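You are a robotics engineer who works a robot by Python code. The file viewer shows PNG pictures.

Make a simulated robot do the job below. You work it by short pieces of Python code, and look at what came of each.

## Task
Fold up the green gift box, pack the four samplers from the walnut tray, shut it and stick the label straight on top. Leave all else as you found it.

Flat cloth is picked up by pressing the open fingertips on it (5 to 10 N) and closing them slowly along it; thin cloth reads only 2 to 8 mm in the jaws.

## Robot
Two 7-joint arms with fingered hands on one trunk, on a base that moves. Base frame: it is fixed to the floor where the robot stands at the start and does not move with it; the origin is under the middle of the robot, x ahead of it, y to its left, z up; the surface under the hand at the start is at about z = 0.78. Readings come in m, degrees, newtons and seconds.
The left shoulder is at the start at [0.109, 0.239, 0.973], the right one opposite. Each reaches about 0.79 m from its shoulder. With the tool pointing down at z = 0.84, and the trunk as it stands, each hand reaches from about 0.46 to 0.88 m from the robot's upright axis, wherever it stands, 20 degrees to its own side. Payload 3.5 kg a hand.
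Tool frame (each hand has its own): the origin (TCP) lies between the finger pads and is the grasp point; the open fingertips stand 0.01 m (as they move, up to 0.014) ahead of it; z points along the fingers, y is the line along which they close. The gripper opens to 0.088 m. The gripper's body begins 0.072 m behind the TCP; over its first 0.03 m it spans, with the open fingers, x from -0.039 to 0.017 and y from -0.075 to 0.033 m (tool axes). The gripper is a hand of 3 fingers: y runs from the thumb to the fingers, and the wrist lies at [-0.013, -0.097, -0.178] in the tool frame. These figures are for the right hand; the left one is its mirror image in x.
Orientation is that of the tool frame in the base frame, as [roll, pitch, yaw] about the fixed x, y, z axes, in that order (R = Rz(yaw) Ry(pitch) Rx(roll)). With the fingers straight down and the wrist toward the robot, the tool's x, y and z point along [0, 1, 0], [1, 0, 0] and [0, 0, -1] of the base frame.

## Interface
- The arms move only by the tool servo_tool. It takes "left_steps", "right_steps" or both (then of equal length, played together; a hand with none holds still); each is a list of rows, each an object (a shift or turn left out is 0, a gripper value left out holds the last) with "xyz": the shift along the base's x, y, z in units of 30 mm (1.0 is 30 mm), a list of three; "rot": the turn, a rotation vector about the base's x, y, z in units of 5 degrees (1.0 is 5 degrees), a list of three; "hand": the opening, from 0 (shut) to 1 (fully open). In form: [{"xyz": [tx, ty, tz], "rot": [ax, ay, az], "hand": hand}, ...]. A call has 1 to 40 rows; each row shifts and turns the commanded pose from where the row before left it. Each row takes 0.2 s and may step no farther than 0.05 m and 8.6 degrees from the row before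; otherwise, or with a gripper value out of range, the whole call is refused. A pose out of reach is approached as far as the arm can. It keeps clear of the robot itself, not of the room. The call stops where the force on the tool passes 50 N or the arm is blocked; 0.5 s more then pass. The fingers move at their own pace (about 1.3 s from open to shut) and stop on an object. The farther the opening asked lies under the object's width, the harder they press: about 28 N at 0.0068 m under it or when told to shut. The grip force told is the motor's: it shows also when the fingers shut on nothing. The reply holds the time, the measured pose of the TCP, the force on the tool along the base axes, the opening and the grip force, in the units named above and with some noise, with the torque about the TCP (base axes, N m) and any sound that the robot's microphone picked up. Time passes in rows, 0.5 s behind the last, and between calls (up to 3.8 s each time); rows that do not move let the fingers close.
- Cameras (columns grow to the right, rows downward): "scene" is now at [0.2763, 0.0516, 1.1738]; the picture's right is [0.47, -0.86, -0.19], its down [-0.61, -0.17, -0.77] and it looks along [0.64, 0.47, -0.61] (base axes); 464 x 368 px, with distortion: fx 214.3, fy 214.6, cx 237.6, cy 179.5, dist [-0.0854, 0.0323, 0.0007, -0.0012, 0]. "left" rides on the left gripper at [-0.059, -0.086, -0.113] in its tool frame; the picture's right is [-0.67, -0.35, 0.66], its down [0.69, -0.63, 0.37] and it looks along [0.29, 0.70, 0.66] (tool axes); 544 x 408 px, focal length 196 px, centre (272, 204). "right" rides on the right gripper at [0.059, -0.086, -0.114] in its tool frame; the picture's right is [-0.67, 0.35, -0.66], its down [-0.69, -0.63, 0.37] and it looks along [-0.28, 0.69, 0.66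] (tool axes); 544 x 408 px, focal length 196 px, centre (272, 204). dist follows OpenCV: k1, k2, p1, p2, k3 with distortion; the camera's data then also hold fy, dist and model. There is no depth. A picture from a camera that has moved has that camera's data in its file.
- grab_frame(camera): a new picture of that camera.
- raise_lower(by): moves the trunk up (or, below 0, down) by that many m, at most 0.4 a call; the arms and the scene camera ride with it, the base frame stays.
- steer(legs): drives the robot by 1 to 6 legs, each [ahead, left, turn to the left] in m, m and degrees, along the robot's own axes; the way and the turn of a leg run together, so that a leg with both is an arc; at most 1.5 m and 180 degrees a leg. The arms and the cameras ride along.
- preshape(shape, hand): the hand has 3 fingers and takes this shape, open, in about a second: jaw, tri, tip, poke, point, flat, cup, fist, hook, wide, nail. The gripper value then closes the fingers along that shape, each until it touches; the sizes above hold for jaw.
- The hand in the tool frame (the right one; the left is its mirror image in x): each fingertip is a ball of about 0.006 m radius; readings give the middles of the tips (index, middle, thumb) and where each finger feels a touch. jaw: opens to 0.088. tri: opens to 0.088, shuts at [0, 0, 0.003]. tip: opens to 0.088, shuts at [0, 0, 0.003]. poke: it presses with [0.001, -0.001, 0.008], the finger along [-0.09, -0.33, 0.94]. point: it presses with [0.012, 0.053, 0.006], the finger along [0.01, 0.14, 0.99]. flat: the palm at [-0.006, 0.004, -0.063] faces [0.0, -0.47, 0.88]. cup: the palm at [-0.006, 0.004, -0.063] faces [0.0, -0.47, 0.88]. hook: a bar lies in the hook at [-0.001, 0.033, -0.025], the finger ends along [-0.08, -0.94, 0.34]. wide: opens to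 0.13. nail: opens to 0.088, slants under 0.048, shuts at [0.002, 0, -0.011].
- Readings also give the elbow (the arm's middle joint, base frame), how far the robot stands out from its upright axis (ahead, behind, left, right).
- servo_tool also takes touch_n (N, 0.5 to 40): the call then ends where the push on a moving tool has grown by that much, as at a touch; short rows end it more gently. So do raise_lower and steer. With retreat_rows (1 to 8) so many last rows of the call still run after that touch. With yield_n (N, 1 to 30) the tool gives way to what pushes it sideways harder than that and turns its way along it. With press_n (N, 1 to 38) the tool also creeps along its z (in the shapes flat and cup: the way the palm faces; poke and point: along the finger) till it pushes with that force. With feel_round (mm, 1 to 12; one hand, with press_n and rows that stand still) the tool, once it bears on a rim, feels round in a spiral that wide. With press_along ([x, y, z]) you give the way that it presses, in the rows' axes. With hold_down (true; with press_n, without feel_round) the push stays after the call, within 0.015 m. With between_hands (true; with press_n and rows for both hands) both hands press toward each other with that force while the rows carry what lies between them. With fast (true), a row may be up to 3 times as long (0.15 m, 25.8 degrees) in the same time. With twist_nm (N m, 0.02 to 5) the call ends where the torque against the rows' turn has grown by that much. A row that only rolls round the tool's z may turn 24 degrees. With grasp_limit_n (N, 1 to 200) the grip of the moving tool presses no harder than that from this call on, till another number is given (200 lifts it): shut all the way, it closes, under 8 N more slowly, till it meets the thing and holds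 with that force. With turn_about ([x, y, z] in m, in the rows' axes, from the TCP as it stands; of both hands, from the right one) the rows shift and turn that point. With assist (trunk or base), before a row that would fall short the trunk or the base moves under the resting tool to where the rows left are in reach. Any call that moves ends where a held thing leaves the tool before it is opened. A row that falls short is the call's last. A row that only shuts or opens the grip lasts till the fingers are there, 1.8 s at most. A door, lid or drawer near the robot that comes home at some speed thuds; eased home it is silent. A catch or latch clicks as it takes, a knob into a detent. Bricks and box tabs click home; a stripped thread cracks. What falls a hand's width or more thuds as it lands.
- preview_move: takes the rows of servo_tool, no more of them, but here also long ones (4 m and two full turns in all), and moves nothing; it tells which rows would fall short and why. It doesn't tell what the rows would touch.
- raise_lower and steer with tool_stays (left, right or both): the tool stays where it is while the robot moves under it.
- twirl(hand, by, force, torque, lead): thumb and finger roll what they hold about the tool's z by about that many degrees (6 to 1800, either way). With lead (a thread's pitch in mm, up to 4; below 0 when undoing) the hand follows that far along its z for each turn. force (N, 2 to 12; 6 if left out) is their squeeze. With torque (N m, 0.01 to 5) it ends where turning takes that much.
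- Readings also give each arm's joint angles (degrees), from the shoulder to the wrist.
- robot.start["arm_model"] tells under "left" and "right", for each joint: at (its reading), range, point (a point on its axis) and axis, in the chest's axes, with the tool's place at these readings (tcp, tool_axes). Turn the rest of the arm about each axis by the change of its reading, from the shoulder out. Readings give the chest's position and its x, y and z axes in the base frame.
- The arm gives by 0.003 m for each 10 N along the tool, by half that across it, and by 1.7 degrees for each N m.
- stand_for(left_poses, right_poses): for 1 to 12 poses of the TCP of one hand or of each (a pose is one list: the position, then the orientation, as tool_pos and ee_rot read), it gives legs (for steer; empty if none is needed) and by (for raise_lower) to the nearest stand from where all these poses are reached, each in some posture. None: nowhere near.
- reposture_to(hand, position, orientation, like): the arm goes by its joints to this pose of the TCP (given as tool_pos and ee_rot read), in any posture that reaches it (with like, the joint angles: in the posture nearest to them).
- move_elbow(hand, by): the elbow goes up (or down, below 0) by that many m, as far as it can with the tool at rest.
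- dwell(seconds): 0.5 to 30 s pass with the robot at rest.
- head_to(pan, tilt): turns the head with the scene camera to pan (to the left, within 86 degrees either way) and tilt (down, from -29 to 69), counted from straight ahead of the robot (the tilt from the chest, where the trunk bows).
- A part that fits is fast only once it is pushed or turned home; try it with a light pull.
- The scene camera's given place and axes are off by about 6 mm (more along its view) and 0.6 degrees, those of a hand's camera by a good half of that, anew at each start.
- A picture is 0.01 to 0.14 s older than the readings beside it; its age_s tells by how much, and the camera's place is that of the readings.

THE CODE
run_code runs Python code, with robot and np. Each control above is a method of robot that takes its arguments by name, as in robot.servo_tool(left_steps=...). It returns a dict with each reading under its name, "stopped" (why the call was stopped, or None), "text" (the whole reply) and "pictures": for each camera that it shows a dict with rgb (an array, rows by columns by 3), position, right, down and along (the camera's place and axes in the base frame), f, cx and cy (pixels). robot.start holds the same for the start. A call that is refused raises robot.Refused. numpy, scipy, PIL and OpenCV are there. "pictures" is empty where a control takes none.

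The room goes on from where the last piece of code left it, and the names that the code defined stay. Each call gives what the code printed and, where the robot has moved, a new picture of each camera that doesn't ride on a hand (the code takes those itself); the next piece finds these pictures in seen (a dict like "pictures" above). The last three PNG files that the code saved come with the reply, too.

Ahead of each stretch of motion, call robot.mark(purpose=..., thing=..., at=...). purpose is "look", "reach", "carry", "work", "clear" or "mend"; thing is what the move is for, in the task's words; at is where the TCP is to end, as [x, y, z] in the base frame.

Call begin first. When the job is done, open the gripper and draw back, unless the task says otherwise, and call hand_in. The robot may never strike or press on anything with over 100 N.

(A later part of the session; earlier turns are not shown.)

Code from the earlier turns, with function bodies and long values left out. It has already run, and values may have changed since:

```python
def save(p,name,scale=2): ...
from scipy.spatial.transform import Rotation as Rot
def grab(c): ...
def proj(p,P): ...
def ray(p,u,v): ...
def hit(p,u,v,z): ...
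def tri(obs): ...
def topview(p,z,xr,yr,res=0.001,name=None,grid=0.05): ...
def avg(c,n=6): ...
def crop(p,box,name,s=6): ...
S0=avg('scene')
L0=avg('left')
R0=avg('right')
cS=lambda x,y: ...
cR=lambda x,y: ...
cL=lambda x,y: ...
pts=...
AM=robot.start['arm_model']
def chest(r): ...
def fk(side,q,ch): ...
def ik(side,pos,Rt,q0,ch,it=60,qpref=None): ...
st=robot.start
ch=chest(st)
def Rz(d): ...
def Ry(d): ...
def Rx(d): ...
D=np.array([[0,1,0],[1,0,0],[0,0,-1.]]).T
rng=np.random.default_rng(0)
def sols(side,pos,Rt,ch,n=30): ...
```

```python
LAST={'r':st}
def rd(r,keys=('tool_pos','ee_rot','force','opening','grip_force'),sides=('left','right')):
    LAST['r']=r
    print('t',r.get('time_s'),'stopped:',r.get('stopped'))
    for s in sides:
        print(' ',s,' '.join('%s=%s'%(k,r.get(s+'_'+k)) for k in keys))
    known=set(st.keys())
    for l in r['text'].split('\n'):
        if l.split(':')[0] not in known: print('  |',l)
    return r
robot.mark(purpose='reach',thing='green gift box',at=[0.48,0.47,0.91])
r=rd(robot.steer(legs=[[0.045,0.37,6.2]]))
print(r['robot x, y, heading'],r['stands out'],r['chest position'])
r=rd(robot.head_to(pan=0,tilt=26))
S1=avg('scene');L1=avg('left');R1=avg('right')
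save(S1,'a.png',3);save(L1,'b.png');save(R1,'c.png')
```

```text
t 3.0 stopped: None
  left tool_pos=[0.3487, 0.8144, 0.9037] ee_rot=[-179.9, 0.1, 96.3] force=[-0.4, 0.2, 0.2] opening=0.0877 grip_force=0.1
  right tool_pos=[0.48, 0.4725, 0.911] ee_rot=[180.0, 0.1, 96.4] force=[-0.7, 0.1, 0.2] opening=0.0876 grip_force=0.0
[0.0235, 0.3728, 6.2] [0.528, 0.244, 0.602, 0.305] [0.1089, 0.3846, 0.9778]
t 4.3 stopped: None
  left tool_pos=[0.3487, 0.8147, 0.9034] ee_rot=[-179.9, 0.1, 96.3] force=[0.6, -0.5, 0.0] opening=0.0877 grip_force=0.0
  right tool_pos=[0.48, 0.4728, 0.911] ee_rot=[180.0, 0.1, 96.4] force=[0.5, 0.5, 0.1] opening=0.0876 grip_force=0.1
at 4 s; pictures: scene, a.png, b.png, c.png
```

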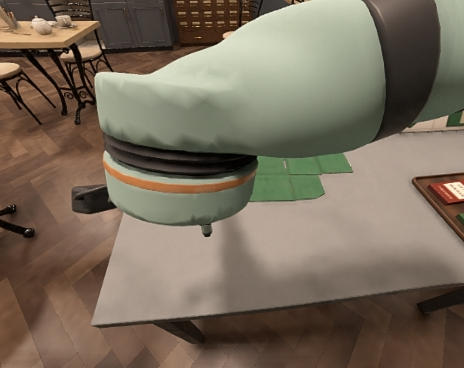

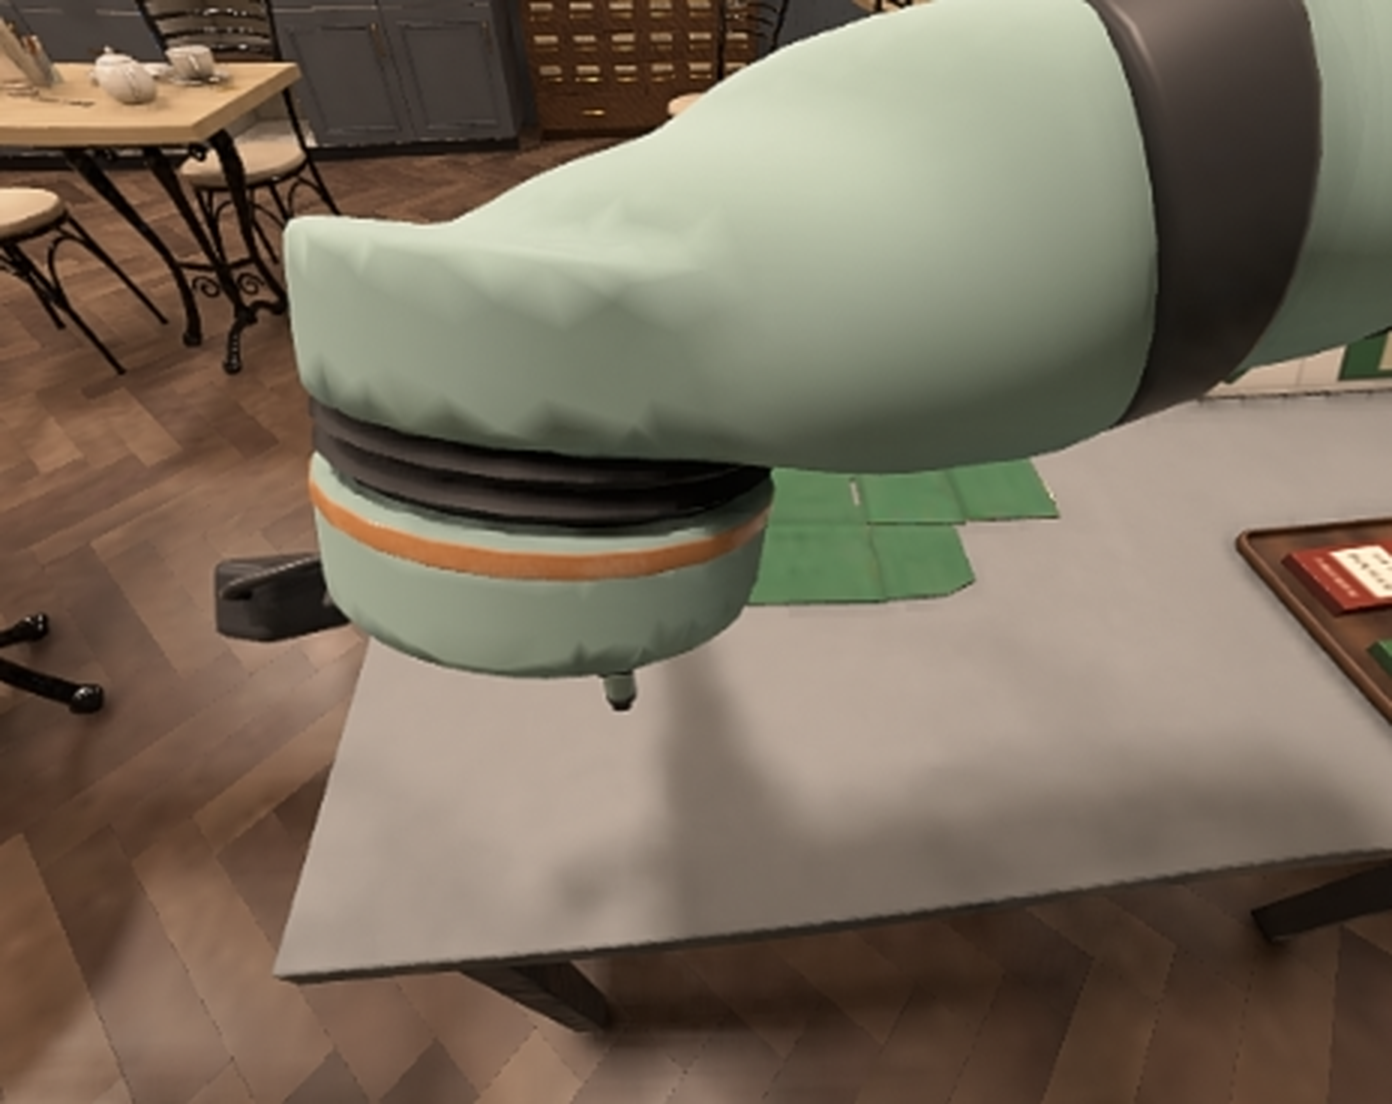

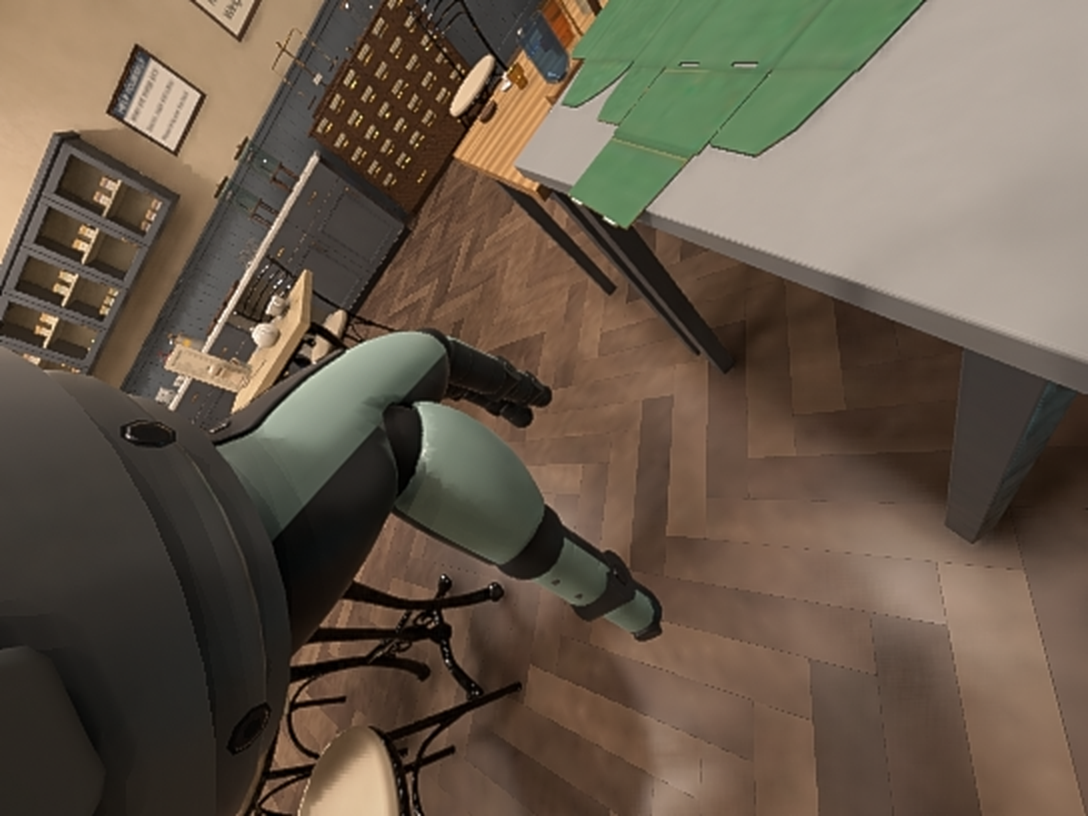

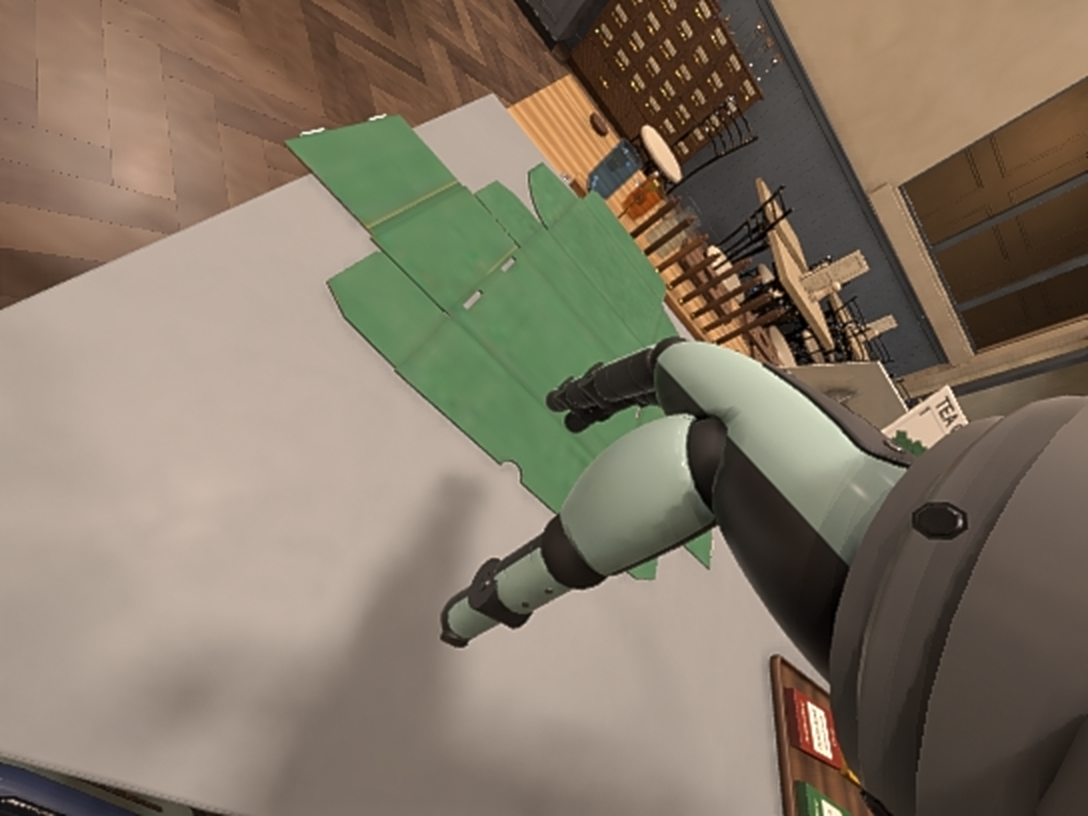

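```python
from scipy.optimize import least_squares
for p,c in [(S0,'scene'),(S1,'scene'),(L0,'left'),(L1,'left'),(R0,'right'),(R1,'right')]: p['cam']=c
CAL={c:np.zeros(6) for c in ['scene','left','right']}
def cal(p,x=None):
    x=CAL[p['cam']] if x is None else x
    raw=p.get('raw',p)
    M=np.array([raw['right'],raw['down'],raw['along']],float).T
    U,_,Vt=np.linalg.svd(M);M=U@Vt
    M2=M@Rot.from_rotvec(x[3:]).as_matrix()
    q=dict(p); q['raw']={k:raw[k] for k in ['position','right','down','along']}
    q['position']=np.asarray(raw['position'])+M@x[:3]; q['right'],q['down'],q['along']=M2.T
    return q
crop(R1,(135,40,365,300),'a.png',5)
crop(L1,(270,0,470,125),'b.png',7)
crop(S1,(80,140,464,345),'c.png',4)
```

```text
at 4 s; pictures: a.png, b.png, c.png
```

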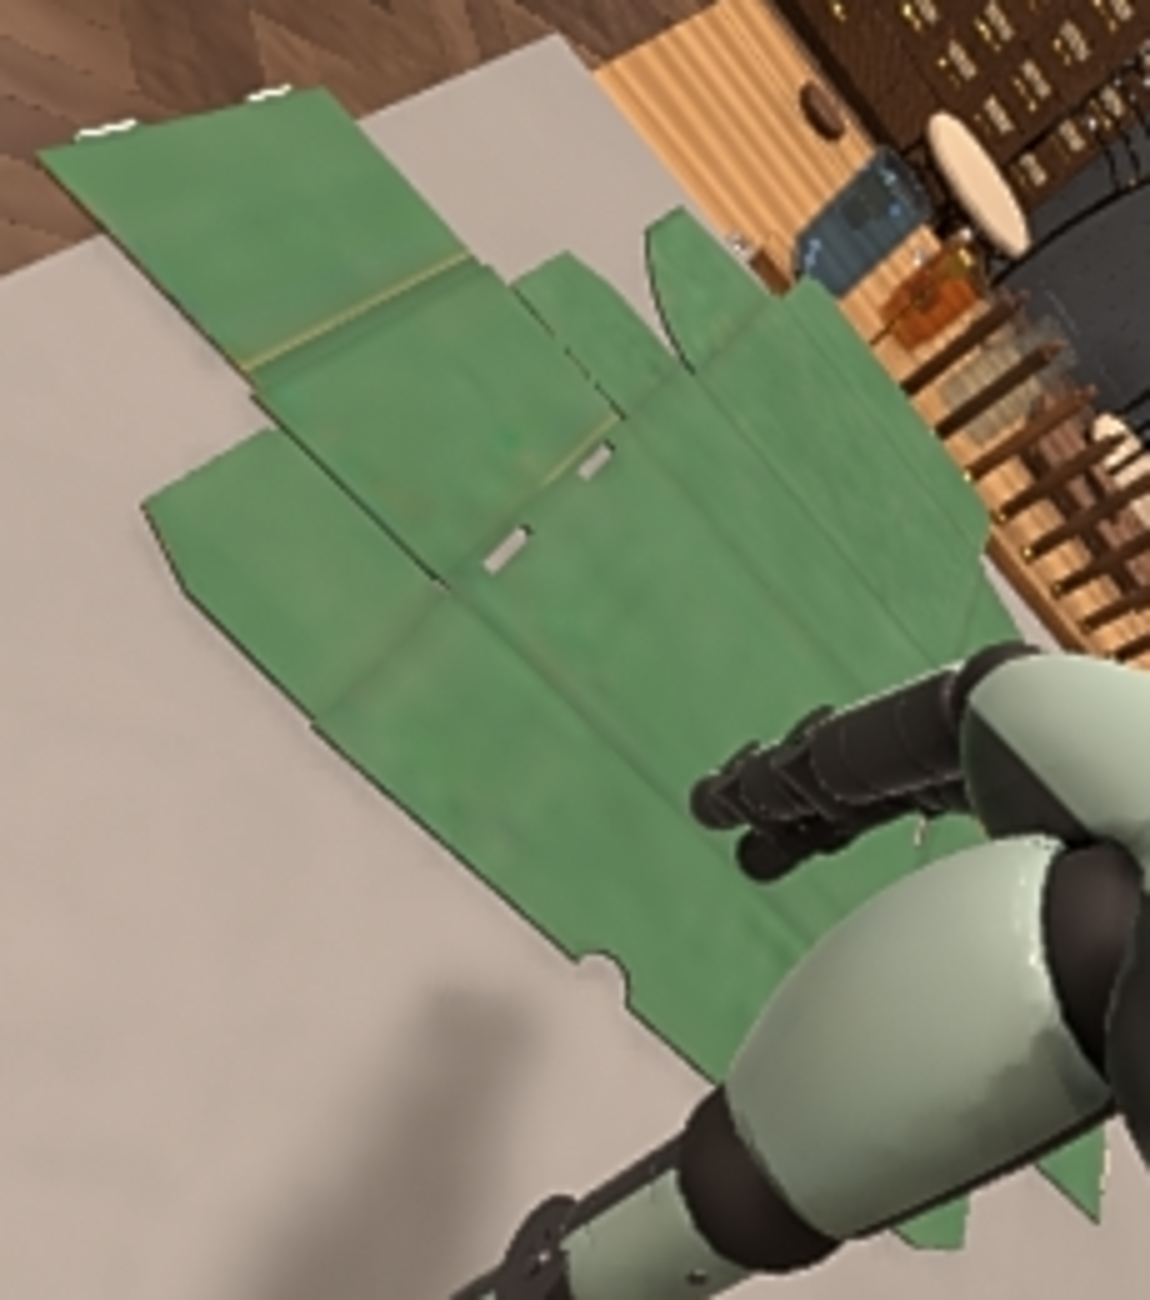

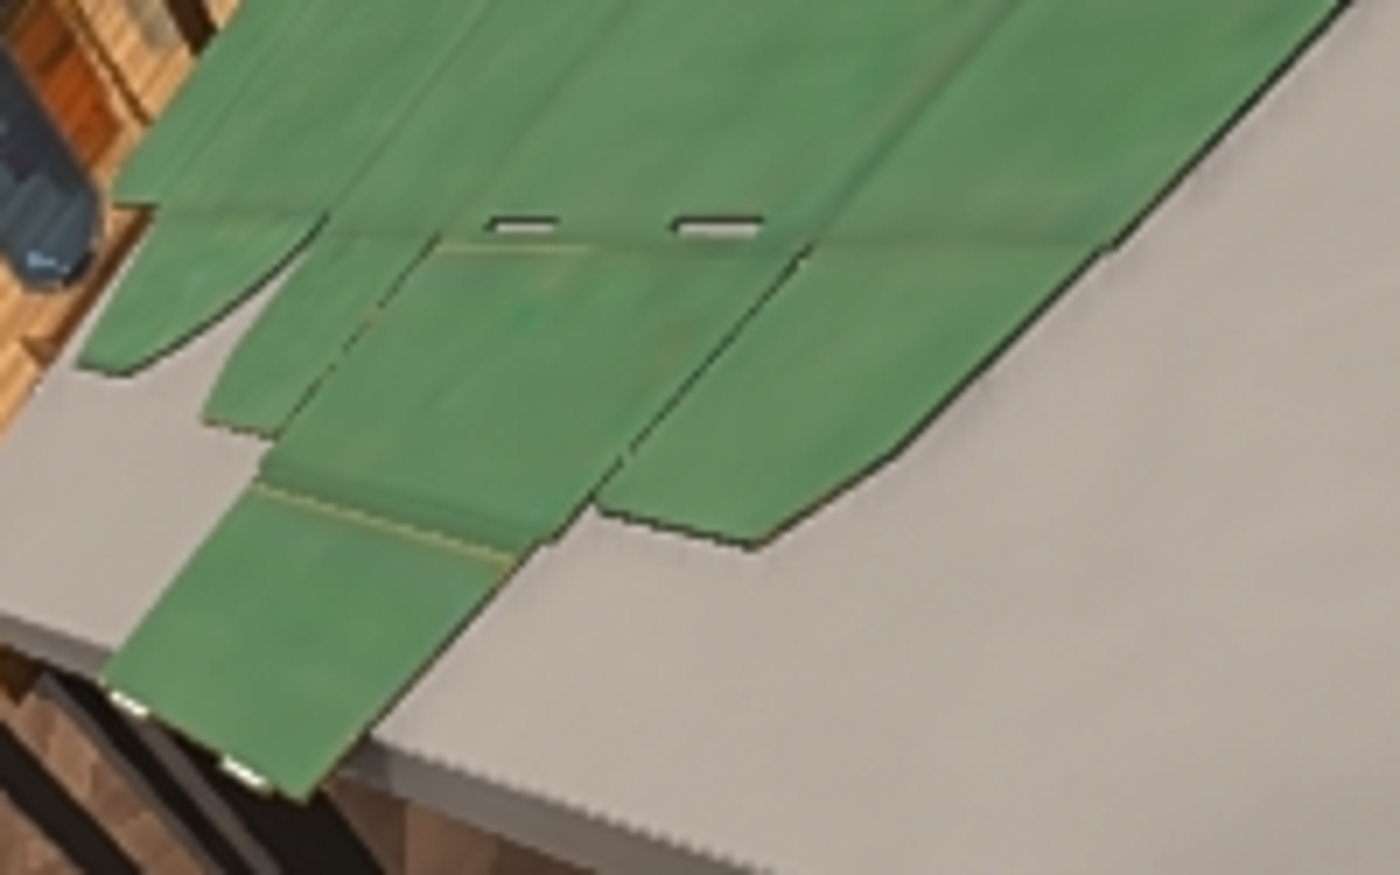

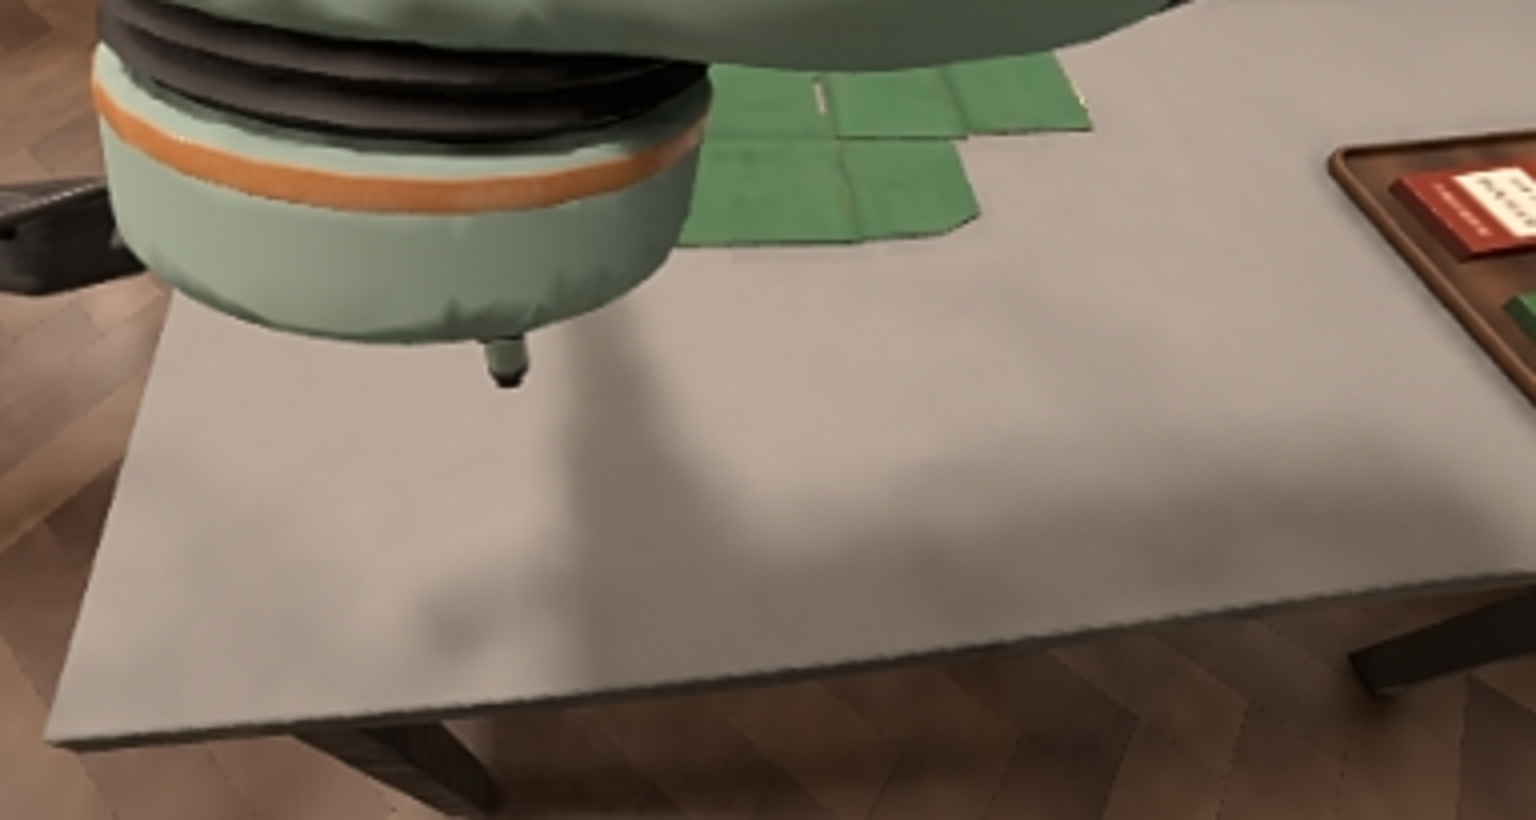

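```python
cR1=lambda x,y:(R1,135+x/5-.5,40+y/5-.5)
cL1=lambda x,y:(L1,270+x/7-.5,y/7-.5)
cS1=lambda x,y:(S1,80+x/4-.5,140+y/4-.5)
P=dict(pts); P={k:list(v) for k,v in P.items()}
P['frontwall top R']+=[cS1(862,240)]
P['base FR']+=[cS1(838,137)]
P['outer F']+=[cS1(968,137)]
P['inner F']+=[cS1(1092,128),cR1(1098,1222)]
P['earF']+=[cS1(980,214),cR1(963,1248)]
P['slotF']+=[cS1(821,96)]
P['L frontwall top']=[cR1(313,723),cL1(1113,246),cS(232,617)]
P['L base F']=[cR1(447,588),cL1(812,243),cS(310,508)]
P['L base B']=[cR1(624,416),cL1(440,234),cS(460,328)]
P['L outer F']=[cR1(251,397),cL1(556,540)]
P['L outer B']=[cR1(490,267),cL1(258,465)]
P['L inner F']=[cR1(38,153),cL1(306,800),cS(70,468)]
P['L inner B']=[cR1(324,87),cL1(100,680),cS(210,329)]
P['L earF']=[cR1(142,506),cL1(757,546),cS(120,577)]
P['L earF2']=[cR1(186,595),cL1(893,455)]
P['L earB']=[cR1(568,252),cL1(202,420)]
P['L lidflap']=[cR1(684,206),cL1(77,364)]
P['L lidflap2']=[cR1(647,231),cL1(128,374)]
P['L lidhinge']=[cR1(695,375),cL1(328,213),cS(535,257)]
P['L tuck']=[cR1(805,276),cL1(112,203),cS(685,100)]
P['L slotF']=[cR1(507,550),cL1(718,227)]
P['L slotB']=[cR1(596,461),cL1(522,224)]
P['table FL']=[(S0,252/3-.5,741/3-.5),(L0,474/2-.5,797/2-.5),cS1(47,740)]
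P['table BL']=[cS(400,158),cR1(556,33),(L1,516/2-.5,166/2-.5)]
P['notch L']=[cR1(579,961),cS(415,645),cL(527,1120)][:2]
P['notch R']=[cR1(629,1005),cS(463,651),cL(577,1090)]
def tipw(r,side,i):
    return np.array(r[side+'_tool_pos'])+Rot.from_euler('xyz',r[side+'_ee_rot'],degrees=True).as_matrix()@np.array(r[side+'_fingertips'][i])
known=[(cR1(716,802),tipw(LAST['r'],'right',0)),(cR1(763,856),tipw(LAST['r'],'right',1)),
       (cL(545,1190),tipw(st,'left',0)),(cL(488,1252),tipw(st,'left',1))]
for o,X in known: print(proj(o[0],X),o[1:])
def BA(P,known,flat=[],verbose=True):
    names=list(P); X0=np.array([tri([(cal(p),u,v) for p,u,v in P[k]])[0] for k in names])
    cams=['scene','left','right']
    sig={'scene':[.004,.004,.008,.008,.008,.008],'left':[.0025,.0025,.004,.005,.005,.005],'right':[.0025,.0025,.004,.005,.005,.005]}
    def res(x):
        C={c:x[6*i:6*i+6] for i,c in enumerate(cams)}; X=x[18:].reshape(-1,3); out=[]; cache={}
        def g(p):
            if id(p) not in cache: cache[id(p)]=cal(p,C[p['cam']])
            return cache[id(p)]
        for k,Xk in zip(names,X):
            for p,u,v in P[k]: out+=list((proj(g(p),Xk)-[u,v])/0.5)
        for (p,u,v),Xk in known: out+=list((proj(g(p),Xk)-[u,v])/1.0)
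        for c in cams: out+=list(C[c]/sig[c])
        return np.array(out)
    s=least_squares(res,np.r_[np.concatenate([CAL[c] for c in cams]),X0.ravel()],loss='soft_l1',x_scale=0.003)
    for i,c in enumerate(cams): CAL[c]=s.x[6*i:6*i+6]; print(c,CAL[c][:3]*1000,np.degrees(CAL[c][3:]))
    X=dict(zip(names,s.x[18:].reshape(-1,3)))
    if verbose:
        for k in names: print(k,X[k],np.round([np.linalg.norm(proj(cal(p),X[k])-[u,v]) for p,u,v in P[k]],1))
        for (p,u,v),Xk in known: print(proj(cal(p),Xk)-[u,v])
    return X
X=BA(P,known)
```

```text
[278.6515 197.5594] (277.7, 199.9)
[287.5477 207.202 ] (287.1, 210.7)
[264.2395 197.4877] (270.3333333333333, 197.83333333333334)
[255.0099 206.3726] (260.8333333333333, 208.16666666666666)
scene [-5.7352  4.1173  1.8373] [-0.0168  0.1045  0.0251]
left [-3.4554 -1.3191  3.7972] [-0.0693 -0.7257 -0.1081]
right [ 0.7043 -2.6885  3.089 ] [-0.0862  0.0447 -0.0341]
frontwall top R [0.5946 0.319  0.7811] [0.6 0.1 0.5 0.4]
base FR [0.6701 0.3284 0.7827] [0.3 0.2 0.1 0.3]
base BR [0.815  0.345  0.7879] [0.2 0.3 0.2]
outer F [0.6814 0.2476 0.7818] [0.3 0.3 0.2 0.1]
outer B [0.8322 0.2687 0.7833] [0.2 0.1 0.4]
inner F [0.6994 0.1664 0.7813] [0.2 0.3 0.2 0.1 0.3]
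inner B [0.839  0.1858 0.7821] [0.4 0.2 0.6]
earF [0.6212 0.2498 0.7815] [0.3 0.2 0.5 0.1 0.3]
earB [0.8905 0.2865 0.7829] [0.2 0.1 0.4]
lidflap [1.0224 0.3161 0.7839] [0.2 0.4 0.6]
lidhinge [0.8981 0.3646 0.785 ] [0.5 0.2 0. ]
lidfront [1.0462 0.3906 0.7855] [0.9 0.5 0.1]
slotF [0.7059 0.3373 0.7826] [0.4 0.2 0.4 0.2]
slotB [0.7854 0.348  0.7838] [0.1 0.1 0.2]
stand FL foot [0.8967 0.2541 0.7851] [0.3 0.1 0.1]
label FL [0.8703 0.2282 0.8549] [0.1 0.2 0.1]
label FR [0.8843 0.1534 0.8562] [0.4 0.1 0.1]
label BL [0.9805 0.2516 0.8568] [0.7 0.3 0.1]
L frontwall top [0.5641 0.551  0.7797] [0.4 0.2 1.3]
L base F [0.6394 0.5629 0.7815] [0.  0.1 0.1]
L base B [0.7925 0.5838 0.7838] [0.2 0.1 0.1]
L outer F [0.6279 0.6428 0.7811] [0. 0.]
L outer B [0.785 0.664 0.781] [0.2 0.2]
L inner F [0.6258 0.7271 0.7815] [0.2 0.7 0.9]
L inner B [0.7627 0.7453 0.7836] [0.5 0.3 1. ]
L earF [0.5707 0.6249 0.7801] [0.4 0.3 0.4]
L earF2 [0.5623 0.5987 0.7793] [0.3 0.3]
L earB [0.8456 0.6615 0.7812] [0.1 0.1]
L lidflap [0.9815 0.669  0.783 ] [0.2 0.3]
L lidflap2 [0.9275 0.6616 0.782 ] [0.1 0.1]
L lidhinge [0.8725 0.5861 0.7831] [0.3 0.3 0.3]
L tuck [1.0843 0.6064 0.7813] [0.7 0.3 0.4]
L slotF [0.677  0.5631 0.7807] [0.1 0.1]
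L slotB [0.7571 0.5742 0.7819] [0.2 0.2]
table FL [0.3227 0.636  0.7808] [0.7 0.3 0. ]
table BL [0.9819 0.7779 0.7801] [0.2 0.3 0.9]
notch L [0.5746 0.4465 0.7837] [0.  0.1]
notch R [0.5784 0.4237 0.7824] [0.2 0.3 0.5]
[0.1514 0.1447]
[-0.1964 -0.9163]
[-0.0571  0.6945]
[-0.0946 -0.6376]
at 4 s; pictures: none, as the robot has not moved
```

```python
ZT=0.780
BOX={'c':np.array([0.7313,0.456,ZT]),'h':7.5}
def B(u,v,z=0): return BOX['c']+Rz(BOX['h'])@np.array([u,v,z],float)
def toB(p): return Rz(BOX['h']).T@(np.asarray(p)-BOX['c'])
def O(yaw=0,pitch=0,roll=0): return Rz(BOX['h']+yaw)@Ry(-pitch)@Rx(roll)@D
for k in X: print(k,toB(X[k])*1000//1)
def pose(side,r=None):
    r=r or LAST['r']
    return np.array(r[side+'_tool_pos']),Rot.from_euler('xyz',r[side+'_ee_rot'],degrees=True).as_matrix()
def mkrows(side,wps,v=0.035,w=7.5,n=None,start=None):
    # wps: (pos,R,hand[,v]); pos/R/hand may be None (kept)
    p0,R0=start or pose(side); h0=min(1,LAST['r'][side+'_opening']/0.088)
    K=[(p0,R0,h0)];T=[0.];useh=False
    for wp in wps:
        p=K[-1][0] if wp[0] is None else np.array(wp[0],float); R=K[-1][1] if wp[1] is None else wp[1]
        h=wp[2] if len(wp)>2 and wp[2] is not None else K[-1][2]; useh|=(len(wp)>2 and wp[2] is not None)
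        vv=wp[3] if len(wp)>3 else v
        t=max(np.linalg.norm(p-K[-1][0])/vv,np.degrees(Rot.from_matrix(R@K[-1][1].T).magnitude())/w,abs(h-K[-1][2])/0.2,1e-3)
        if n is None or True: t=float(np.ceil(t-0.05)) if t>0.3 else 1.0
        K.append((p,R,h));T.append(T[-1]+t)
    N=int(T[-1]) if n is None else n
    out=[];pp,Rp=p0,R0
    for i in range(1,N+1):
        t=T[-1]*i/N; j=min(np.searchsorted(T,t-1e-9),len(T)-1); a=(t-T[j-1])/(T[j]-T[j-1])
        p=K[j-1][0]*(1-a)+K[j][0]*a; R=Rot.from_rotvec(a*Rot.from_matrix(K[j][1]@K[j-1][1].T).as_rotvec()).as_matrix()@K[j-1][1]
        row={'xyz':list(map(float,(p-pp)/0.03)),'rot':list(map(float,np.degrees(Rot.from_matrix(R@Rp.T).as_rotvec())/5))}
        if useh: row['hand']=float(np.clip(K[j-1][2]*(1-a)+K[j][2]*a,0,1))
        out.append(row);pp,Rp=p,R
    return out
def plan(left=None,right=None,v=0.035,w=7.5,still=0):
    a={}
    if left: a['left_steps']=mkrows('left',left,v,w)
    if right: a['right_steps']=mkrows('right',right,v,w)
    if left and right:
        n=max(len(a['left_steps']),len(a['right_steps']))
        a={'left_steps':mkrows('left',left,v,w,n),'right_steps':mkrows('right',right,v,w,n)}
    for k in a: a[k]+=[{'xyz':[0,0,0]}]*still
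    return a
def pv(**k):
    r=robot.preview_move(**plan(**k)); print('PREVIEW',r['text'][:900]); return r
def show(r,sides=('left','right')):
    LAST['r']=r; print('t',r.get('time_s'),'stopped:',r.get('stopped'))
    for s in sides:
        p,R=pose(s); print(' ',s,'box',np.round(toB(p)*1000,1),'F',np.round(Rz(BOX['h']).T@np.array(r[s+'_force']),1),'open',r[s+'_opening'],'grip',r[s+'_grip_force'],'q',r[s+'_joint angles'],'elb',r[s+'_elbow'])
    known=set(st.keys())
    for l in r['text'].split('\n'):
        if l.split(':')[0] not in known: print('  |',l)
    return r
def go(left=None,right=None,v=0.035,w=7.5,still=0,**k):
    return show(robot.servo_tool(**plan(left,right,v,w,still),**k))
def mark(purpose,thing,at): robot.mark(purpose=purpose,thing=thing,at=[float(round(x,4)) for x in at])
def tips(side): return np.array([np.round(toB(tipw(LAST['r'],side,i))*1000,1) for i in range(3)])
def pic(c,n=4):
    p=avg(c,n);p['cam']=c;return cal(p)
r=pv(left=[(B(-0.12,0.17,0.11),O(-25),0.8),(B(0.0,0.06,0.04),O(-55),0.7),(B(0,0.06,0.008),None)],right=[(B(-0.19,-0.07,0.06),O(0,10))])
print(r.keys())
```

```text
frontwall top R [-154. -118.    1.]
base FR [ -78. -119.    2.]
base BR [  68. -121.    7.]
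outer F [ -77. -201.    1.]
outer B [  75. -199.    3.]
inner F [ -70. -283.    1.]
inner B [  71. -282.    2.]
earF [-137. -191.    1.]
earB [ 135. -189.    2.]
lidflap [ 270. -177.    3.]
lidhinge [ 153. -113.    5.]
lidfront [ 303. -106.    5.]
slotF [ -41. -115.    2.]
slotB [  39. -115.    3.]
stand FL foot [ 137. -222.    5.]
label FL [ 108. -244.   74.]
label FR [ 112. -320.   76.]
label BL [ 220. -236.   76.]
L frontwall top [-154.  116.   -1.]
L base F [-78. 118.   1.]
L base B [ 77. 118.   3.]
L outer F [-79. 198.   1.]
L outer B [ 80. 199.   1.]
L inner F [-70. 282.   1.]
L inner B [ 68. 282.   3.]
L earF [-138.  188.    0.]
L earF2 [-149.  163.   -1.]
L earB [140. 188.   1.]
L lidflap [275. 178.   2.]
L lidflap2 [221. 178.   1.]
L lidhinge [156. 110.   3.]
L tuck [369. 103.   1.]
L slotF [-40. 113.   0.]
L slotB [ 41. 113.   1.]
table FL [-382.  231.    0.]
table BL [290. 286.   0.]
notch L [-157.   10.    3.]
notch R [-156.  -13.    2.]
PREVIEW left hand would fall short: row 12, 13, 14, 15, 16, 17 (row 12: joint 2 at its end (1 is at the shoulder); short by 0.015 m and 3.0 degrees; another posture of the arm reaches the last pose; with assist the robot looks for a place from which the rows are in reach)
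left fingertips at the last pose, as now bent (base frame): [[0.75, 0.475, 0.789], [0.761, 0.484, 0.788], [0.687, 0.552, 0.79]]
right fingertips at the last pose, as now bent (base frame): [[0.598, 0.373, 0.847], [0.601, 0.359, 0.846], [0.502, 0.355, 0.831]]
dict_keys(['stopped', 'text', 'left hand would fall short', 'left fingertips at the last pose, as now bent (base frame)', 'right fingertips at the last pose, as now bent (base frame)', 'pictures'])
at 4 s; pictures: scene
```

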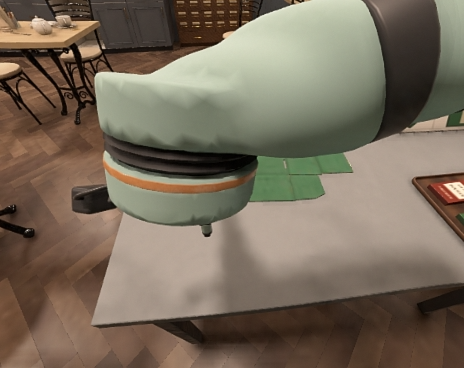

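```python
ch=chest(LAST['r'])
def margin(side,q):
    rg=np.array(AM[side]['range']); return np.minimum(q-rg[:,0],rg[:,1]-q).min()
def lst(side,pos,R,n=50):
    S=sols(side,pos,R,ch,n); S.sort(key=lambda q:(np.sign(q[5]),np.sign(q[4]),q[0]))
    prev=None
    for q in S:
        if prev is not None and np.abs(q-prev).max()<15: continue
        prev=q; P_=fk(side,q,ch)[2]; print(np.round(q),'m',round(margin(side,q)),'elbow',np.round(toB(P_[3]),2),'wrist',np.round(toB(P_[5]),2))
print('L hold');lst('left',B(0,0.06,0.008),O(-55))
print('L hold near');lst('left',B(-0.13,0.06,0.008),O(-70))
print('R front');lst('right',B(-0.17,-0.06,0.01),O(0,20))
```

```text
L hold
[130. -12. 128.  65. -39. -88. -61.] m 11 elbow [-0.32  0.06  0.23] wrist [-0.05  0.15  0.19]
[ 136.   34. -144.   65. -162.  -34.  -50.] m 2 elbow [-0.28  0.24  0.32] wrist [-0.05  0.15  0.19]
[  81.   14.    0.   64.   72. -109.    5.] m 37 elbow [-0.29  0.23  0.06] wrist [-0.05  0.15  0.19]
[  83.    1.   21.   65.   56. -118.   -2.] m 24 elbow [-0.3   0.17  0.06] wrist [-0.05  0.15  0.19]
[ 87.  33. -35.  65.  94. -86.   8.] m 56 elbow [-0.28  0.3   0.11] wrist [-0.05  0.15  0.19]
[  91.  -10.   46.   65.   34. -119.  -15.] m 13 elbow [-0.31  0.12  0.08] wrist [-0.05  0.15  0.19]
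[116.  46. -99.  66. 133. -46.  -8.] m 31 elbow [-0.27  0.31  0.25] wrist [-0.05  0.15  0.19]
[ 128.   41. -123.   65.  162.  -36.  -27.] m 2 elbow [-0.28  0.28  0.29] wrist [-0.05  0.15  0.19]
[  82.   21.  -13.   64. -162.  101.  125.] m 2 elbow [-0.29  0.26  0.07] wrist [-0.05  0.15  0.19]
[  94.   41.  -54.   65. -117.   73.  146.] m 26 elbow [-0.27  0.32  0.15] wrist [-0.05  0.15  0.19]
[105.  45. -77.  66. -94.  58. 150.] m 22 elbow [-0.27  0.32  0.2 ] wrist [-0.05  0.15  0.19]
[ 94. -13.  54.  65. 126. 118.  80.] m 10 elbow [-0.31  0.1   0.09] wrist [-0.05  0.15  0.19]
[ 136.   33. -145.   65.    3.   34.  111.] m 2 elbow [-0.28  0.24  0.32] wrist [-0.05  0.15  0.19]
L hold near
[ 147.   46. -143.  100. -162.  -20.  -72.] m 2 elbow [-0.32  0.29  0.38] wrist [-0.15  0.16  0.19]
[  67.   -3.   13.   99.   99. -162.   31.] m 2 elbow [-0.36  0.17 -0.02] wrist [-0.15  0.16  0.19]
[ 86.  55. -54. 100. 107. -73.  12.] m 44 elbow [-0.31  0.39  0.15] wrist [-0.15  0.16  0.19]
[ 119.   61. -101.  101.  122.  -39.   -4.] m 42 elbow [-0.3   0.38  0.28] wrist [-0.15  0.16  0.19]
[  67.   25.  -14.   99. -162.  120.  120.] m 2 elbow [-0.33  0.3   0.01] wrist [-0.15  0.16  0.19]
[  70.   35.  -24.   99. -145.  105.  133.] m 19 elbow [-0.32  0.34  0.04] wrist [-0.15  0.16  0.19]
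[  80.   50.  -44.  100. -123.   83.  147.] m 25 elbow [-0.31  0.38  0.11] wrist [-0.15  0.16  0.19]
[ 119.   61. -101.  101.  -78.   39.  156.] m 16 elbow [-0.3   0.38  0.28] wrist [-0.15  0.16  0.19]
[ 130.   58. -117.  100.  -60.   29.  149.] m 23 elbow [-0.31  0.36  0.32] wrist [-0.15  0.16  0.19]
[ 144.   49. -137.  100.  -11.   20.  114.] m 10 elbow [-0.31  0.31  0.37] wrist [-0.15  0.16  0.19]
[ 65.   7.   3.  99. 162. 145.  90.] m 2 elbow [-0.35  0.22 -0.02] wrist [-0.15  0.16  0.19]
[ 147.   46. -143.  100.    8.   20.   98.] m 4 elbow [-0.32  0.29  0.38] wrist [-0.15  0.16  0.19]
R front
[  39.  -21.  -13.  128.    1. -107.   36.] m 2 elbow [-0.5  -0.1  -0.08] wrist [-0.32 -0.07  0.14]
[  47.    5.  -24.  129.   25. -126.   72.] m 15 elbow [-0.44 -0.21 -0.08] wrist [-0.32 -0.07  0.14]
[  65.   33.  -44.  130.   54. -133.  113.] m 14 elbow [-0.35 -0.33  0.01] wrist [-0.32 -0.07  0.14]
[ 126.   49. -109.  131.   64.  -99.  154.] m 13 elbow [-0.3  -0.31  0.3 ] wrist [-0.32 -0.07  0.14]
[ 151.   34. -135.  130.   59.  -77.  170.] m 2 elbow [-0.33 -0.22  0.39] wrist [-0.32 -0.07  0.14]
[ 45.  -3. -21. 128. 115. 121. 158.] m 14 elbow [-0.46 -0.18 -0.09] wrist [-0.32 -0.07  0.14]
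[ 51.  13. -28. 129. 120. 130. 170.] m 2 elbow [-0.41 -0.25 -0.07] wrist [-0.32 -0.07  0.14]
[  63.   30.  -41.  130.  132.  134. -170.] m 2 elbow [-0.36 -0.32 -0.  ] wrist [-0.32 -0.07  0.14]
[  90.   49.  -70.  131.  160.  122. -129.] m 4 elbow [-0.31 -0.36  0.14] wrist [-0.32 -0.07  0.14]
at 4 s; pictures: none, as the robot has not moved
```

```python
QL=np.array([88,48,-58,95,108,-75,15.]);QR=QL*[1,1,1,1,-1,-1,-1]
def chk(side,pos,R,q0=None,ch_=None):
    qp=QL if side=='left' else QR
    q,e=ik(side,pos,R,qp if q0 is None else q0,ch_ or ch,60,qp); P_=fk(side,q,ch_ or ch)[2]
    return 'q %s m %d err %.3f elb %s'%(np.round(q).astype(int),margin(side,q),e,np.round(toB(P_[3]),2))
for yaw,pit in [(0,0),(0,15),(20,0),(20,15),(30,20),(45,0),(45,20)]:
    for u in [-0.14,-0.02]:
        print(yaw,pit,u,chk('right',B(u,-0.06,0.01 if u<-0.1 else 0.06),O(yaw,pit)))
print()
for d in [0,-0.1,-0.15,-0.2,-0.25]:
    for (u,v,z) in [(-0.11,-0.18,0.01),(0,-0.27,0.01),(0,-0.1,0.1),(0.11,-0.18,0.01),(0.26,-0.16,0.01)]:
        print(d,(u,v,z),chk('right',B(u+d,v,z),O(90,0)))
```

```text
0 0 -0.14 q [ 128   52 -105  114 -140   76 -101] m 24 err 0.000 elb [-0.3  -0.32  0.31]
0 0 -0.02 q [ 124   46  -97   82 -125   72 -129] m 38 err 0.000 elb [-0.29 -0.3   0.29]
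0 15 -0.14 q [ 133   48 -115  123 -162   81  -82] m 2 err 0.000 elb [-0.31 -0.3   0.33]
0 15 -0.02 q [ 129   48 -107   95 -145   66 -103] m 18 err 0.000 elb [-0.3  -0.3   0.31]
20 0 -0.14 q [ 122   58 -100  115 -136   62 -120] m 28 err 0.000 elb [-0.31 -0.36  0.29]
20 0 -0.02 q [ 118   50  -89   82 -118   63 -152] m 20 err 0.000 elb [-0.29 -0.32  0.27]
20 15 -0.14 q [ 121   61 -104  124 -162   64 -100] m 2 err 0.013 elb [-0.32 -0.37  0.28]
20 15 -0.02 q [ 123   55 -101   96 -138   46 -119] m 26 err 0.000 elb [-0.31 -0.34  0.29]
30 20 -0.14 q [ 107   66  -92  126 -162   56 -109] m 2 err 0.033 elb [-0.33 -0.41  0.24]
30 20 -0.02 q [ 127   57 -111   97 -141   28 -110] m 22 err 0.000 elb [-0.32 -0.35  0.31]
45 0 -0.14 q [ 112   63  -89  111 -118   51 -157] m 14 err 0.000 elb [-0.32 -0.39  0.25]
45 0 -0.02 q [ 114   50  -85   75  -96   57 -170] m 2 err 0.077 elb [-0.29 -0.33  0.25]
45 20 -0.14 q [  52   28  -14  119 -162   91  156] m 2 err 0.011 elb [-0.4  -0.33 -0.04]
45 20 -0.02 q [  71   21   -5   89 -162   92  140] m 2 err 0.000 elb [-0.33 -0.27  0.02]

0 (-0.11, -0.18, 0.01) q [ 83  61 -48  83 -97  91  97] m 61 err 0.000 elb [-0.34 -0.42  0.15]
0 (0, -0.27, 0.01) q [101  45 -63  22 -97 111  53] m 20 err 0.010 elb [-0.28 -0.32  0.19]
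0 (0, -0.1, 0.1) q [ 114   29  -57   18 -105  111   69] m 15 err 0.000 elb [-0.27 -0.23  0.24]
0 (0.11, -0.18, 0.01) q [109  28 -68   4 -88  99  56] m 2 err 0.084 elb [-0.27 -0.23  0.21]
0 (0.26, -0.16, 0.01) q [103  34 -65  26 -81  70  74] m 24 err 0.195 elb [-0.27 -0.27  0.18]
-0.1 (-0.11, -0.18, 0.01) q [ 73  76 -45 111 -91  79 113] m 33 err 0.000 elb [-0.4  -0.48  0.17]
-0.1 (0, -0.27, 0.01) q [ 83  68 -52  73 -91  97  80] m 67 err 0.000 elb [-0.36 -0.44  0.17]
-0.1 (0, -0.1, 0.1) q [  96   52  -47   78 -103   99  106] m 61 err 0.000 elb [-0.3  -0.36  0.19]
-0.1 (0.11, -0.18, 0.01) q [ 107   30  -59    7 -102  109   53] m 4 err 0.005 elb [-0.27 -0.24  0.2 ]
-0.1 (0.26, -0.16, 0.01) q [110  26 -67   4 -86  94  58] m 2 err 0.122 elb [-0.27 -0.22  0.2 ]
-0.15 (-0.11, -0.18, 0.01) q [ 72  84 -48 123 -86  70 119] m 21 err 0.000 elb [-0.43 -0.5   0.19]
-0.15 (0, -0.27, 0.01) q [ 78  78 -52  89 -84  88  88] m 54 err 0.000 elb [-0.4  -0.48  0.18]
-0.15 (0, -0.1, 0.1) q [  91   57  -43   94 -103   97  116] m 50 err 0.000 elb [-0.32 -0.39  0.18]
-0.15 (0.11, -0.18, 0.01) q [  92   50  -52   55 -100   99   82] m 53 err 0.000 elb [-0.3  -0.36  0.16]
-0.15 (0.26, -0.16, 0.01) q [110  27 -67   4 -89  98  57] m 2 err 0.083 elb [-0.27 -0.22  0.2 ]
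-0.2 (-0.11, -0.18, 0.01) q [ 75  94 -54 134 -81  60 124] m 9 err 0.000 elb [-0.46 -0.51  0.23]
-0.2 (0, -0.27, 0.01) q [ 77  88 -56 103 -76  78  92] m 41 err 0.000 elb [-0.44 -0.5   0.21]
-0.2 (0, -0.1, 0.1) q [  86   61  -38  107 -103   96  125] m 36 err 0.000 elb [-0.34 -0.42  0.17]
-0.2 (0.11, -0.18, 0.01) q [ 85  58 -49  76 -98  93  94] m 66 err 0.000 elb [-0.33 -0.41  0.15]
-0.2 (0.26, -0.16, 0.01) q [106  34 -65  21 -91  98  66] m 19 err 0.043 elb [-0.27 -0.27  0.2 ]
-0.25 (-0.11, -0.18, 0.01) q [  35   58    2  142 -119  111  120] m 2 err 0.004 elb [-0.49 -0.47  0.03]
-0.25 (0, -0.27, 0.01) q [ 77  98 -61 115 -69  69  94] m 28 err 0.000 elb [-0.48 -0.51  0.24]
-0.25 (0, -0.1, 0.1) q [  81   63  -33  119 -103   95  133] m 25 err 0.000 elb [-0.35 -0.43  0.16]
-0.25 (0.11, -0.18, 0.01) q [ 79  65 -47  92 -96  88 103] m 51 err 0.000 elb [-0.36 -0.44  0.15]
-0.25 (0.26, -0.16, 0.01) q [ 106   30  -57   12 -103  107   59] m 10 err 0.003 elb [-0.27 -0.24  0.19]
at 4 s; pictures: none, as the robot has not moved
```

```python
QL=np.array([88,48,-58,95,85,-85,30.]);QR=QL.copy()
for yaw,pit in [(0,0),(0,20),(20,0),(20,15),(30,20),(45,0),(45,20)]:
    for u in [-0.14,-0.02]:
        print(yaw,pit,u,chk('right',B(u,-0.06,0.01 if u<-0.1 else 0.06),O(yaw,pit)))
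print()
for d in [-0.1,-0.15,-0.2]:
  for pit in [0,20]:
    for (u,v,z) in [(-0.11,-0.18,0.01),(0,-0.27,0.01),(0,-0.1,0.1),(0.11,-0.18,0.01),(0.26,-0.16,0.01)]:
        print(d,pit,(u,v,z),chk('right',B(u+d,v,z),O(90,pit)))
```

```text
0 0 -0.14 q [  95   49  -64  114   84 -109  117] m 29 err 0.000 elb [-0.3  -0.35  0.17]
0 0 -0.02 q [101  41 -59  82  83 -99  90] m 61 err 0.000 elb [-0.28 -0.3   0.18]
0 20 -0.14 q [  62   28  -37  124   46 -126  100] m 20 err 0.000 elb [-0.36 -0.31 -0.01]
0 20 -0.02 q [  85   38  -46   98   53 -101   93] m 46 err 0.000 elb [-0.3  -0.32  0.11]
20 0 -0.14 q [ 87  52 -56 114  81 -96  87] m 29 err 0.000 elb [-0.31 -0.38  0.14]
20 0 -0.02 q [ 98  43 -54  82  86 -87  63] m 62 err 0.000 elb [-0.29 -0.32  0.17]
20 15 -0.14 q [ 71  47 -44 124  59 -96  84] m 20 err 0.000 elb [-0.34 -0.38  0.07]
20 15 -0.02 q [ 87  45 -47  95  65 -80  66] m 48 err 0.000 elb [-0.3  -0.35  0.13]
30 20 -0.14 q [ 64  49 -39 124  54 -81  67] m 19 err 0.000 elb [-0.37 -0.4   0.05]
30 20 -0.02 q [ 82  47 -43  96  65 -67  50] m 47 err 0.000 elb [-0.32 -0.36  0.11]
45 0 -0.14 q [ 84  54 -52 110  89 -80  49] m 33 err 0.000 elb [-0.32 -0.39  0.14]
45 0 -0.02 q [ 95  43 -49  75  99 -82  26] m 65 err 0.000 elb [-0.29 -0.32  0.16]
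45 20 -0.14 q [ 64  54 -38 120  67 -63  43] m 24 err 0.000 elb [-0.37 -0.42  0.07]
45 20 -0.02 q [ 82  48 -41  90  83 -59  22] m 54 err 0.000 elb [-0.32 -0.37  0.12]

-0.1 0 (-0.11, -0.18, 0.01) q [ 64  68 -30 110 131 -91 -14] m 32 err 0.000 elb [-0.4  -0.47  0.12]
-0.1 0 (0, -0.27, 0.01) q [  73   60  -29   73  140 -112  -30] m 24 err 0.000 elb [-0.36 -0.43  0.12]
-0.1 0 (0, -0.1, 0.1) q [  92   48  -38   78  135 -107   -8] m 28 err 0.000 elb [-0.3  -0.35  0.17]
-0.1 0 (0.11, -0.18, 0.01) q [ 102   30  -27   16  119 -113  -49] m 13 err 0.005 elb [-0.27 -0.26  0.18]
-0.1 0 (0.26, -0.16, 0.01) q [ 108   25  -29    4  108 -100  -61] m 2 err 0.135 elb [-0.27 -0.22  0.21]
-0.1 20 (-0.11, -0.18, 0.01) q [ 47  55  -8 106 138 -96 -22] m 26 err 0.000 elb [-0.44 -0.45  0.04]
-0.1 20 (0, -0.27, 0.01) q [  66   54  -14   64  150 -116  -35] m 14 err 0.000 elb [-0.37 -0.42  0.08]
-0.1 20 (0, -0.1, 0.1) q [ 79  46 -23  79 137 -99 -18] m 26 err 0.000 elb [-0.32 -0.37  0.11]
-0.1 20 (0.11, -0.18, 0.01) q [ 101   31  -11    4  124 -117  -59] m 2 err 0.016 elb [-0.27 -0.27  0.19]
-0.1 20 (0.26, -0.16, 0.01) q [  94   31  -26   25  130 -100  -55] m 22 err 0.145 elb [-0.28 -0.28  0.15]
-0.15 0 (-0.11, -0.18, 0.01) q [ 58  74 -27 122 130 -85 -12] m 21 err 0.000 elb [-0.43 -0.49  0.13]
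-0.15 0 (0, -0.27, 0.01) q [  64   67  -26   89  141 -106  -27] m 23 err 0.000 elb [-0.4  -0.46  0.12]
-0.15 0 (0, -0.1, 0.1) q [  89   55  -39   94  135 -101   -2] m 28 err 0.000 elb [-0.32 -0.39  0.16]
-0.15 0 (0.11, -0.18, 0.01) q [  86   43  -32   55  130 -111  -30] m 34 err 0.000 elb [-0.3  -0.34  0.13]
-0.15 0 (0.26, -0.16, 0.01) q [ 106   26  -29    8  112 -103  -58] m 5 err 0.090 elb [-0.27 -0.23  0.2 ]
-0.15 20 (-0.11, -0.18, 0.01) q [ 38  55  -1 117 137 -96 -18] m 26 err 0.000 elb [-0.47 -0.46  0.02]
-0.15 20 (0, -0.27, 0.01) q [  54   58   -8   81  150 -112  -32] m 14 err 0.000 elb [-0.41 -0.45  0.06]
-0.15 20 (0, -0.1, 0.1) q [ 73  51 -21  95 136 -94 -13] m 27 err 0.000 elb [-0.34 -0.4   0.1 ]
-0.15 20 (0.11, -0.18, 0.01) q [  80   40  -19   49  138 -112  -39] m 25 err 0.000 elb [-0.31 -0.35  0.1 ]
-0.15 20 (0.26, -0.16, 0.01) q [  95   30  -18   21  126 -109  -53] m 19 err 0.103 elb [-0.28 -0.27  0.15]
-0.2 0 (-0.11, -0.18, 0.01) q [ 50  80 -22 133 129 -79 -10] m 11 err 0.000 elb [-0.46 -0.51  0.15]
-0.2 0 (0, -0.27, 0.01) q [  54   73  -19  102  141 -101  -25] m 22 err 0.000 elb [-0.44 -0.49  0.12]
-0.2 0 (0, -0.1, 0.1) q [ 86  60 -38 107 135 -96   3] m 29 err 0.000 elb [-0.34 -0.42  0.17]
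-0.2 0 (0.11, -0.18, 0.01) q [  79   52  -34   76  132 -105  -23] m 31 err 0.000 elb [-0.33 -0.39  0.12]
-0.2 0 (0.26, -0.16, 0.01) q [ 100   29  -21   21  110 -111  -47] m 19 err 0.047 elb [-0.27 -0.26  0.18]
-0.2 20 (-0.11, -0.18, 0.01) q [ 29  53   6 128 137 -97 -13] m 16 err 0.000 elb [-0.51 -0.46  0.01]
-0.2 20 (0, -0.27, 0.01) q [  43   59    1   94  150 -110  -27] m 14 err 0.000 elb [-0.45 -0.47  0.05]
-0.2 20 (0, -0.1, 0.1) q [ 67  55 -19 108 135 -90  -8] m 28 err 0.000 elb [-0.37 -0.42  0.09]
-0.2 20 (0.11, -0.18, 0.01) q [  69   47  -18   71  139 -105  -32] m 24 err 0.000 elb [-0.35 -0.39  0.07]
-0.2 20 (0.26, -0.16, 0.01) q [  94   31  -14   22  126 -112  -51] m 20 err 0.057 elb [-0.28 -0.28  0.15]
at 4 s; pictures: none, as the robot has not moved
```

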